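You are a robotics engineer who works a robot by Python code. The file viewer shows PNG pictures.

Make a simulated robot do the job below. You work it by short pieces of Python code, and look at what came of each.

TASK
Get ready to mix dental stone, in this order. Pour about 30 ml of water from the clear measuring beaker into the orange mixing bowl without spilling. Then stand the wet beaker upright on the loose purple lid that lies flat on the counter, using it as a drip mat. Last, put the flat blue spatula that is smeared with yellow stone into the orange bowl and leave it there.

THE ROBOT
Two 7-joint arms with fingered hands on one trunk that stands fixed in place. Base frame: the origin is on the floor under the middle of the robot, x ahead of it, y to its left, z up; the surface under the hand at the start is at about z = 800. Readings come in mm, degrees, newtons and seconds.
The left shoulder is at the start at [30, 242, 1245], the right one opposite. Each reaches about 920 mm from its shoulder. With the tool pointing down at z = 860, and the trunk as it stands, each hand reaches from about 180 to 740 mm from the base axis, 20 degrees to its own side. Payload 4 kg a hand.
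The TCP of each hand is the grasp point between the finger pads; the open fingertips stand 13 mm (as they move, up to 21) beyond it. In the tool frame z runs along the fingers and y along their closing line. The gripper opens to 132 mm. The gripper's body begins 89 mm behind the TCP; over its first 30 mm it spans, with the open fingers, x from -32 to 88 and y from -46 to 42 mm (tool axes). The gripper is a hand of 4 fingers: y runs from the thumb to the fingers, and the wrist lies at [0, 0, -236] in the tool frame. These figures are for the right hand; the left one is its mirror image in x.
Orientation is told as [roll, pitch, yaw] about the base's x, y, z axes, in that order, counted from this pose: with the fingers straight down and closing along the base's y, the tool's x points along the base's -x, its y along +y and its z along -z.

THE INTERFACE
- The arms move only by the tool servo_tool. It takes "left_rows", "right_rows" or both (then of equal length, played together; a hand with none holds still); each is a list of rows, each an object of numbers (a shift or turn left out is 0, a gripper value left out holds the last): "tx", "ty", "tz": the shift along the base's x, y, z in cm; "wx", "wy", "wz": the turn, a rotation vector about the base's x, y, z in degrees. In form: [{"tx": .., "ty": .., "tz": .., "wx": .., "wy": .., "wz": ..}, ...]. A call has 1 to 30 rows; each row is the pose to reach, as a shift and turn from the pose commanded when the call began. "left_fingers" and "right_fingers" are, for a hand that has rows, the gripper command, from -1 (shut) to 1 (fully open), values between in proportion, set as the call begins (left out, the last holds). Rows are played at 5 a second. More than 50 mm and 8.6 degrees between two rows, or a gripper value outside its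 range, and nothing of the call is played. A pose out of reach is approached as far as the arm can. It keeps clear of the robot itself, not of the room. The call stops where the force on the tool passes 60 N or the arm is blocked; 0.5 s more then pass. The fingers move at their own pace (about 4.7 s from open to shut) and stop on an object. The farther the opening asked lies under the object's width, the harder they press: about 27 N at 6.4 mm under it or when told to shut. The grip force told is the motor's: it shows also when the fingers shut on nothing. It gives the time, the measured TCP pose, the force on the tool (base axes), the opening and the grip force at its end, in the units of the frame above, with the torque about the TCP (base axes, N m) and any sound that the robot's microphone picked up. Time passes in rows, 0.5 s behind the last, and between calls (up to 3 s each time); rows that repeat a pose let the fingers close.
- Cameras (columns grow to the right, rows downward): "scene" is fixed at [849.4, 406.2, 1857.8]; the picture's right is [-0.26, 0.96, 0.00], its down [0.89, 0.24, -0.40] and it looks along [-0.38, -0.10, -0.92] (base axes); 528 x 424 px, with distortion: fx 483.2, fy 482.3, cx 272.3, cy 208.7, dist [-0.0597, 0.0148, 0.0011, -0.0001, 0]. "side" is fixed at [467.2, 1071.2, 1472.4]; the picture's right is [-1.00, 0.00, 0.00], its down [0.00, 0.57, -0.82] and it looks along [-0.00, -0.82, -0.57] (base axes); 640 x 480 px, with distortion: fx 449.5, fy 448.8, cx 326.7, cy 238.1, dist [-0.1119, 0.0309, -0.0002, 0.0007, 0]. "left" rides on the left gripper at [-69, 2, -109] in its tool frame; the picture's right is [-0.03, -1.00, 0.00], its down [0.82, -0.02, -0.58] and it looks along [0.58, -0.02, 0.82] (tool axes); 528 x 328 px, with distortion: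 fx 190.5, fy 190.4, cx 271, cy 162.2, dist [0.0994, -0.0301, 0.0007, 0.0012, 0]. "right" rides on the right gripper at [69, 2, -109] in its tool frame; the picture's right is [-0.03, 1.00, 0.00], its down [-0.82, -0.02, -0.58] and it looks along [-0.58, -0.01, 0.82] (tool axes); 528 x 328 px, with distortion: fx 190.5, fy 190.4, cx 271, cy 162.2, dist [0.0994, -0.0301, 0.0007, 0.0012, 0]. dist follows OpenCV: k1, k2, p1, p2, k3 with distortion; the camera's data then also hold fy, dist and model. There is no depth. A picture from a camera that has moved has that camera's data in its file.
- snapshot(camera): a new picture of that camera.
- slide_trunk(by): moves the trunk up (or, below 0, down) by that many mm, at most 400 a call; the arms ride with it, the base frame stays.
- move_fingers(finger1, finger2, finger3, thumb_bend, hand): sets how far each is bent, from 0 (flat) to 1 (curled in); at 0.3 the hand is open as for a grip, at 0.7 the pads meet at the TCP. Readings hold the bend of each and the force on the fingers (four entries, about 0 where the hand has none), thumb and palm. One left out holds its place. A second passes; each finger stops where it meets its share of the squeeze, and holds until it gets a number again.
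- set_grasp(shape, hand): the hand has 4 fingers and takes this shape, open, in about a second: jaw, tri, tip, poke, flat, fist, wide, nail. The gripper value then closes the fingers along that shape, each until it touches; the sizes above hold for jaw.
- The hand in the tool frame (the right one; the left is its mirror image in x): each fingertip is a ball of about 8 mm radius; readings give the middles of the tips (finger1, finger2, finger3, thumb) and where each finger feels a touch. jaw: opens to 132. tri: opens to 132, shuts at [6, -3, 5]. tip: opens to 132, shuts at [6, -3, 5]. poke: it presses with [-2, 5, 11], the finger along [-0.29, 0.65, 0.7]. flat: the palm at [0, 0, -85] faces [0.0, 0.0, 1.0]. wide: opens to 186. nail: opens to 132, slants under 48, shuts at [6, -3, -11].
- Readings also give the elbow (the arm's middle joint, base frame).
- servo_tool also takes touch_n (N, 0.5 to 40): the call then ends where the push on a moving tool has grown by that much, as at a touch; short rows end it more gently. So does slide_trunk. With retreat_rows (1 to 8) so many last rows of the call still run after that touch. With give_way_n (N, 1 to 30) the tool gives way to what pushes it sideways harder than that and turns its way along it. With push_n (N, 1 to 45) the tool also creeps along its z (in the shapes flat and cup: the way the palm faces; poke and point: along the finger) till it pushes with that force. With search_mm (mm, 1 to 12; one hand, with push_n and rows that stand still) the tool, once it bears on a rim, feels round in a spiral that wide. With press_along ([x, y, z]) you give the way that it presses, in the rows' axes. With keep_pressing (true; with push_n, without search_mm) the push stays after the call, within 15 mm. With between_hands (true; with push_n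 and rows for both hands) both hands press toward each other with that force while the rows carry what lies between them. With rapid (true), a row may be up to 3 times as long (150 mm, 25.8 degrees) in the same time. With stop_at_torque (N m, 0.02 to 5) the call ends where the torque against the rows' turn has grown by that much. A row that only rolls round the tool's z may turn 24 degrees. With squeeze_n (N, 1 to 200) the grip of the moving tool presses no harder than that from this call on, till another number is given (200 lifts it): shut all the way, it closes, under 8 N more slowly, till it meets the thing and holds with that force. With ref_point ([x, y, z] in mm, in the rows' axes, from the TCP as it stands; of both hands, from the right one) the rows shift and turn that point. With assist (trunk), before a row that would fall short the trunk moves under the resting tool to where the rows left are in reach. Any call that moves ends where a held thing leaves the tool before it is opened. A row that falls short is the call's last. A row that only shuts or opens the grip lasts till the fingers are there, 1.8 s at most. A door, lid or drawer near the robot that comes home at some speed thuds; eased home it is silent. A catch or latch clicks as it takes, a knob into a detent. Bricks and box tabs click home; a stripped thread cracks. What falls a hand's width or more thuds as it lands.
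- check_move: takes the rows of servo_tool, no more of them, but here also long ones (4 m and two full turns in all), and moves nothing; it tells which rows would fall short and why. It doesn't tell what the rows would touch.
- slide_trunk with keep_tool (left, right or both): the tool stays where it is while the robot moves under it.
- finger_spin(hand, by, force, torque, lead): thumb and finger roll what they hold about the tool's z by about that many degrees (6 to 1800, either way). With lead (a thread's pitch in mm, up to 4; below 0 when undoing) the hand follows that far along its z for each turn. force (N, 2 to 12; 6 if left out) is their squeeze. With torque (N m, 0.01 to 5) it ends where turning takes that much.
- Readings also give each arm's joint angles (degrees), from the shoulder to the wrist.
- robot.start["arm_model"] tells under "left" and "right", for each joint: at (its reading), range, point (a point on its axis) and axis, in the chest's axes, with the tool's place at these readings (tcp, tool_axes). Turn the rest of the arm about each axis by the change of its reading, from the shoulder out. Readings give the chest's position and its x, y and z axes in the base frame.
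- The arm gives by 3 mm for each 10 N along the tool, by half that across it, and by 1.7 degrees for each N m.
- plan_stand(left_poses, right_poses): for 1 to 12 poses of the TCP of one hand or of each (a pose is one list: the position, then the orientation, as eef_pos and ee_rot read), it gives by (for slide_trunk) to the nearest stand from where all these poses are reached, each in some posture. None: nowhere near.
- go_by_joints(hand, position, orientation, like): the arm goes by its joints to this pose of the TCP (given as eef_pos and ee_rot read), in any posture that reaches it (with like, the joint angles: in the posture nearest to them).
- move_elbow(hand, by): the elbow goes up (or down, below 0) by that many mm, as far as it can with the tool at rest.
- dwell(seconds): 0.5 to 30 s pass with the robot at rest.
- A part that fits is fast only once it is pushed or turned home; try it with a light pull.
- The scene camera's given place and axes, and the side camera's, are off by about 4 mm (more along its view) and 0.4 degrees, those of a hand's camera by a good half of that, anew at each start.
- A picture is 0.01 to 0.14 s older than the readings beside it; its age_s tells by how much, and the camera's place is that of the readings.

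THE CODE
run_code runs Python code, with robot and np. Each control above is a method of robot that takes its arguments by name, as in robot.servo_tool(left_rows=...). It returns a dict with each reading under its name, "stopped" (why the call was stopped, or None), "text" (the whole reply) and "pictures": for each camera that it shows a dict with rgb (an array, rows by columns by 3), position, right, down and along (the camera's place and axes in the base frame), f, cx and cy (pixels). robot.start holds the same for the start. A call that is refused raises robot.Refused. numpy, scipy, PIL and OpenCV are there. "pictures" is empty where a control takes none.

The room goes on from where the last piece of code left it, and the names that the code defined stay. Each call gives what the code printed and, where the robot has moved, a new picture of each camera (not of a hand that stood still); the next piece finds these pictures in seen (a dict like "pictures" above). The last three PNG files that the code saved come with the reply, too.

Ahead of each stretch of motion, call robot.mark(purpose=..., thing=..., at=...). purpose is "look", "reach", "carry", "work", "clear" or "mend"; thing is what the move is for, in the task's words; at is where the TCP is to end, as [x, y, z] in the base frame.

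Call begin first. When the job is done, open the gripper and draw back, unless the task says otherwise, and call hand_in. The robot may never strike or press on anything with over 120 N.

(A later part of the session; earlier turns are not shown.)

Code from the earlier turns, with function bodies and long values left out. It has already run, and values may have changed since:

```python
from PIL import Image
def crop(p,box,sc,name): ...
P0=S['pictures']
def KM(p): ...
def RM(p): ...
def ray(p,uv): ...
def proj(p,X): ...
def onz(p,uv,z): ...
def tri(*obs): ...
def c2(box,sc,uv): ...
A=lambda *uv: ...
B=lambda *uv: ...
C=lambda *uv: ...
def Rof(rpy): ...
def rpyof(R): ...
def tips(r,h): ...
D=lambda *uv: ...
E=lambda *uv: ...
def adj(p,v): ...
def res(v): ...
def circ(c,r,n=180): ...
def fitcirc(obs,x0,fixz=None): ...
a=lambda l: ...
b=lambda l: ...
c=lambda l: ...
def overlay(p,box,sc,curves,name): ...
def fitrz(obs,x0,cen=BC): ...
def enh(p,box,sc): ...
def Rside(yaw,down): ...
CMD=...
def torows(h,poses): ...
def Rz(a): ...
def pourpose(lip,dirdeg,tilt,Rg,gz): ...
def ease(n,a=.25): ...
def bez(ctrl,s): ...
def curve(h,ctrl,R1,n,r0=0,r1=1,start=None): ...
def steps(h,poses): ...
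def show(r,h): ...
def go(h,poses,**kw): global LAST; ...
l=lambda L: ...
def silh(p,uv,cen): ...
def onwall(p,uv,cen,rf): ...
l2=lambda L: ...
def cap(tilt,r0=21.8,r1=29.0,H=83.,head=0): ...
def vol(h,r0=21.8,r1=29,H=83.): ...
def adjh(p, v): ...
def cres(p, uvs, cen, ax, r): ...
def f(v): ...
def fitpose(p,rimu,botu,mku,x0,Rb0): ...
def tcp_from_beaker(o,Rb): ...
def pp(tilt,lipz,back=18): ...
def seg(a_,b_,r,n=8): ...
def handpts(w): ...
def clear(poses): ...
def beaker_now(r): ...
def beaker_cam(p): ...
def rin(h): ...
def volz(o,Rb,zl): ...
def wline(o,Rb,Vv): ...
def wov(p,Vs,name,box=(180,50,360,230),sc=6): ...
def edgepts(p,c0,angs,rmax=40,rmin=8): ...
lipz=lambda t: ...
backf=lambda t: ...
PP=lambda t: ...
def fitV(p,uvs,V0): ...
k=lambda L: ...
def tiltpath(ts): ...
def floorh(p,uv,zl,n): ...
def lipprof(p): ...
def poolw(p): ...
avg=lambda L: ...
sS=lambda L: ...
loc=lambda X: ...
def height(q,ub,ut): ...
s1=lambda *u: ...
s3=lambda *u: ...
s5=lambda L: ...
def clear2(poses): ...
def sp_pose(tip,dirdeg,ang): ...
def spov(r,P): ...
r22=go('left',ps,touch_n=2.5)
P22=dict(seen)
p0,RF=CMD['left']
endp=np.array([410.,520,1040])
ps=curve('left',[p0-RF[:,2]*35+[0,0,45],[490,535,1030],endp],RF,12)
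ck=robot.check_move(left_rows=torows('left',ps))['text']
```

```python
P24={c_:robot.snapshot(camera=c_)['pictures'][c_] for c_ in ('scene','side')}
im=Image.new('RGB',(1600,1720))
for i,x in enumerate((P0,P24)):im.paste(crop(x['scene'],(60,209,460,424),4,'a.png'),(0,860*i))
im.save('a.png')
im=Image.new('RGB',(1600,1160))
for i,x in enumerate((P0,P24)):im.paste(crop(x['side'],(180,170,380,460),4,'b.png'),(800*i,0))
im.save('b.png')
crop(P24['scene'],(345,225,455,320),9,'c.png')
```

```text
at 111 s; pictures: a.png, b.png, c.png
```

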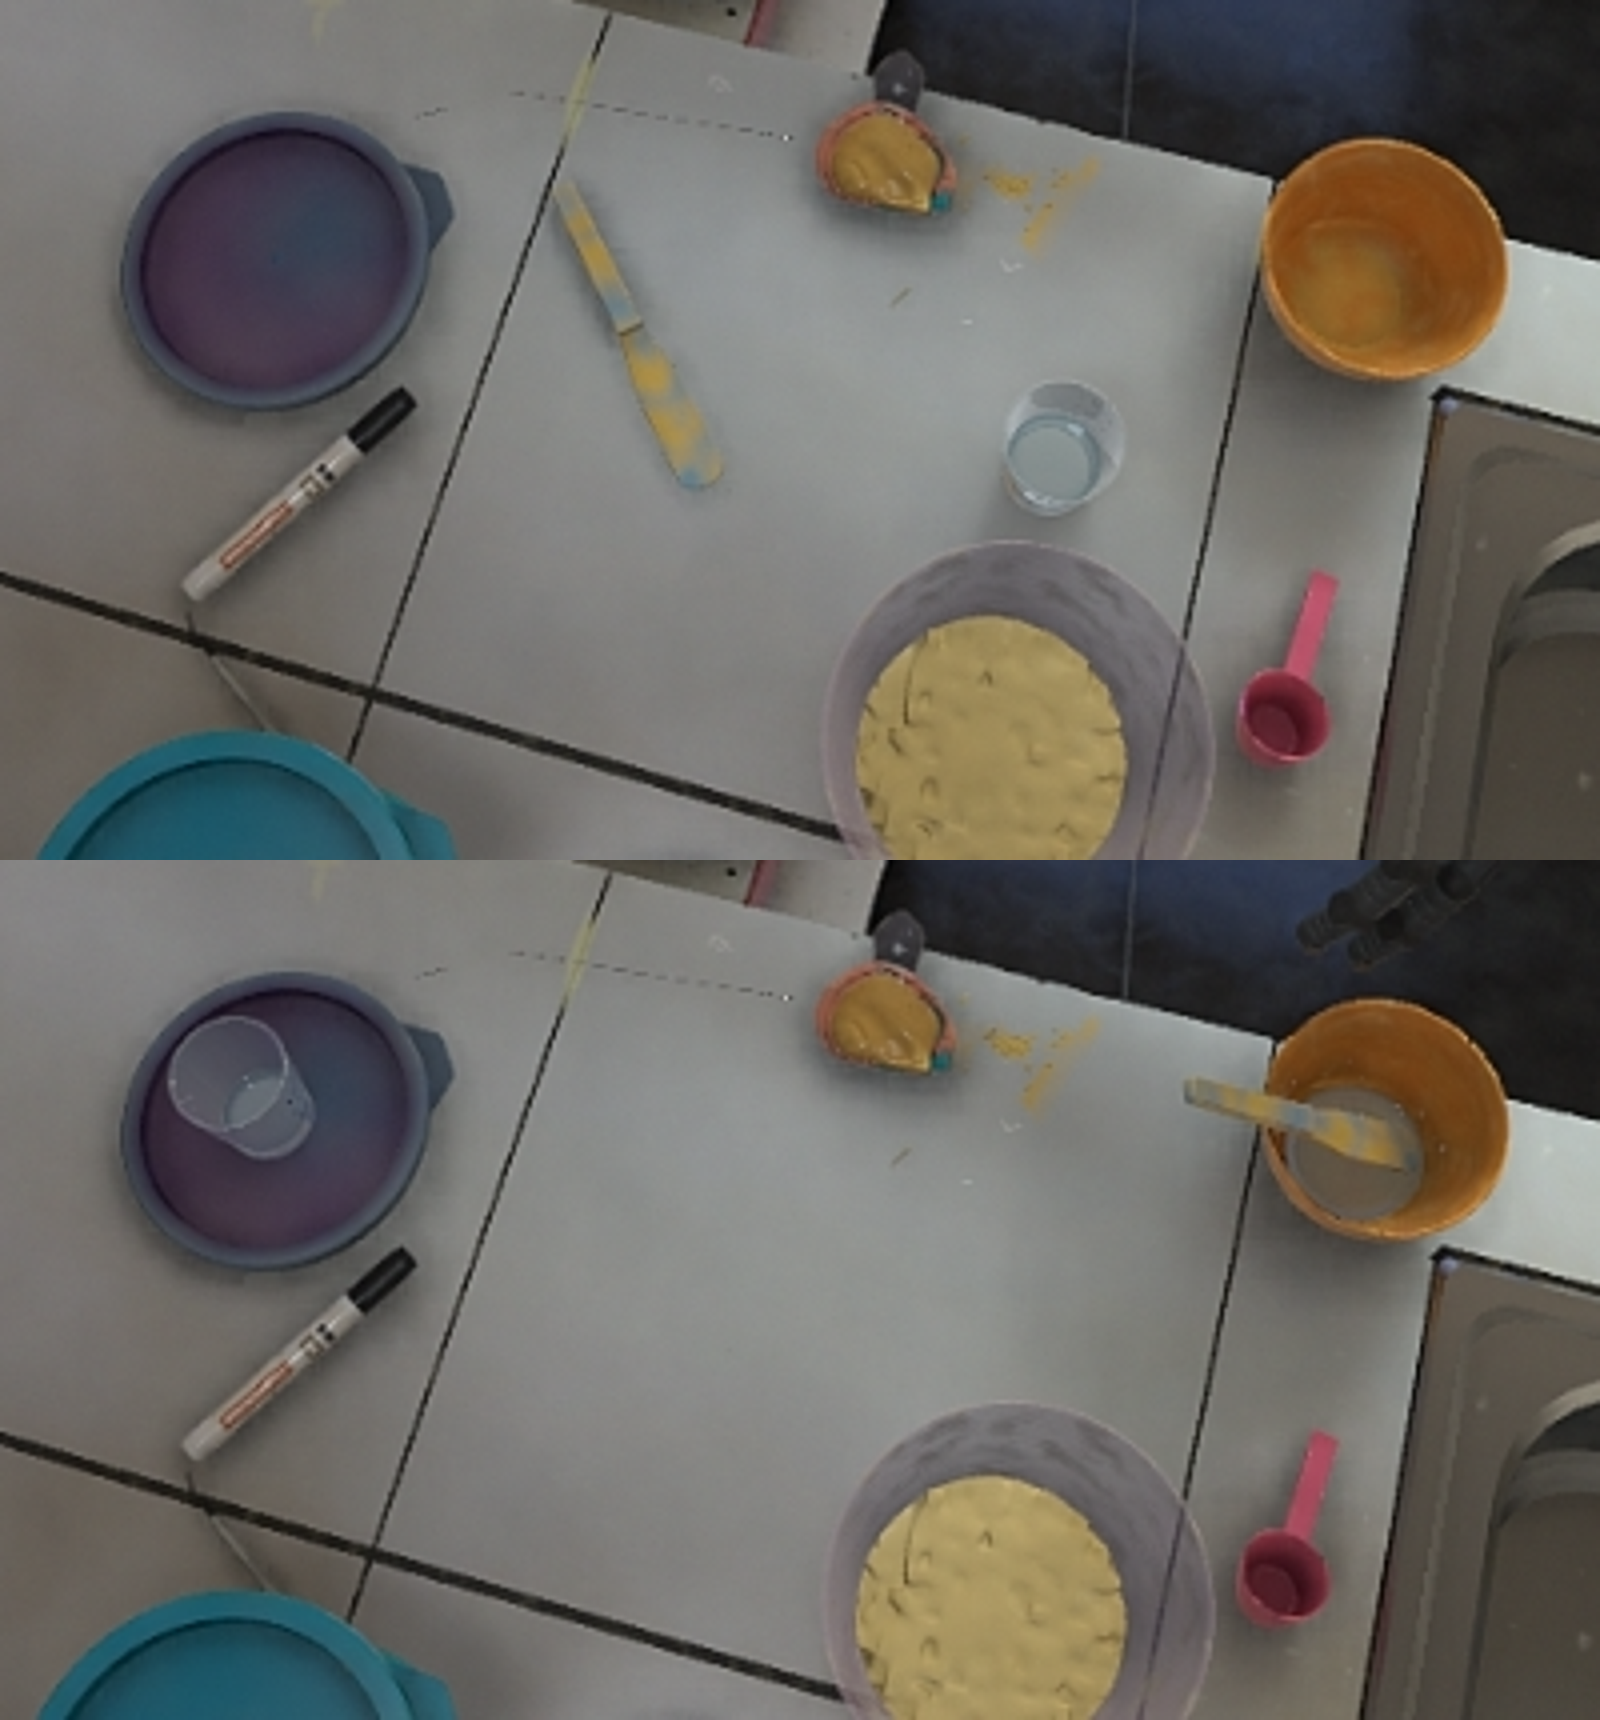

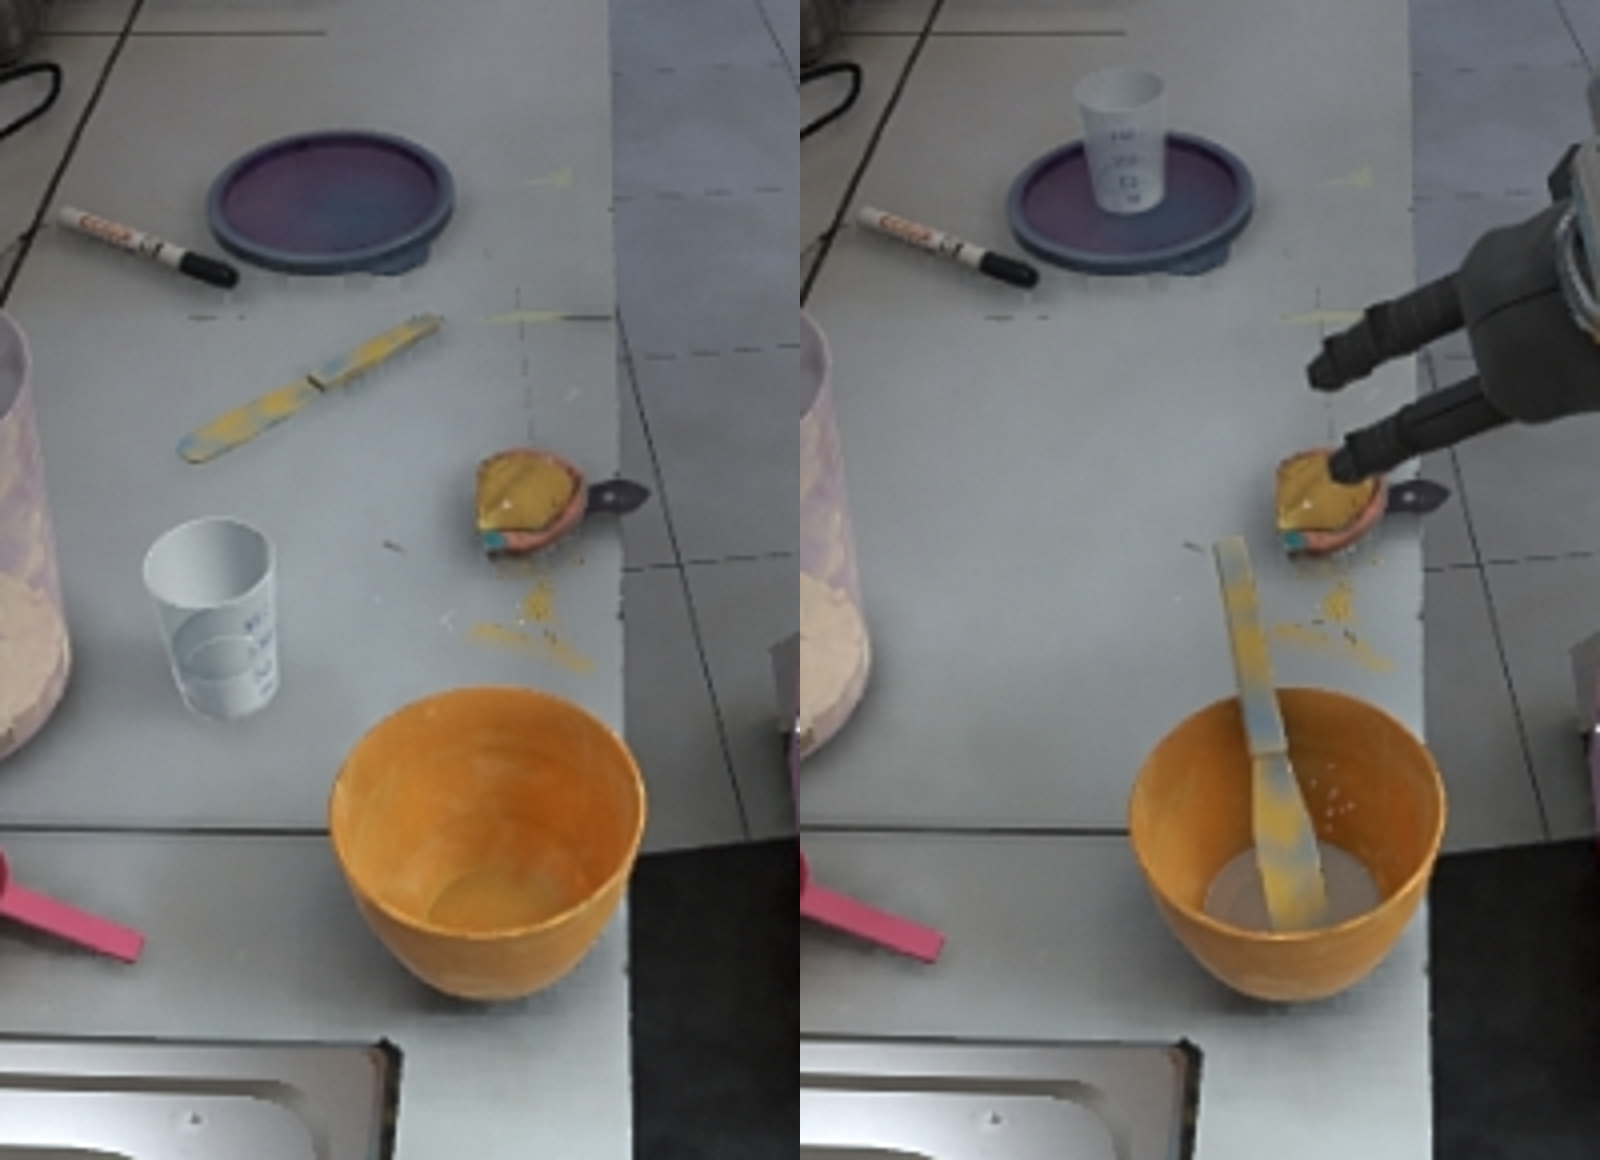

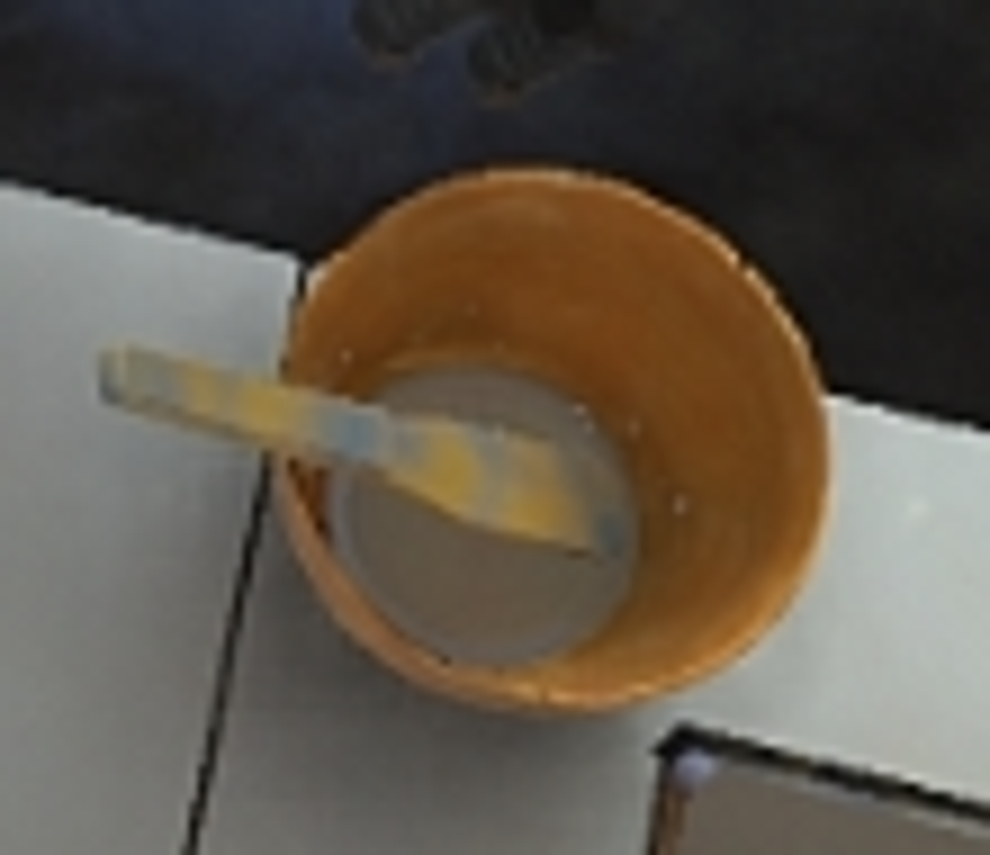

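Request:
hand_in()

```text
Handed in.
```

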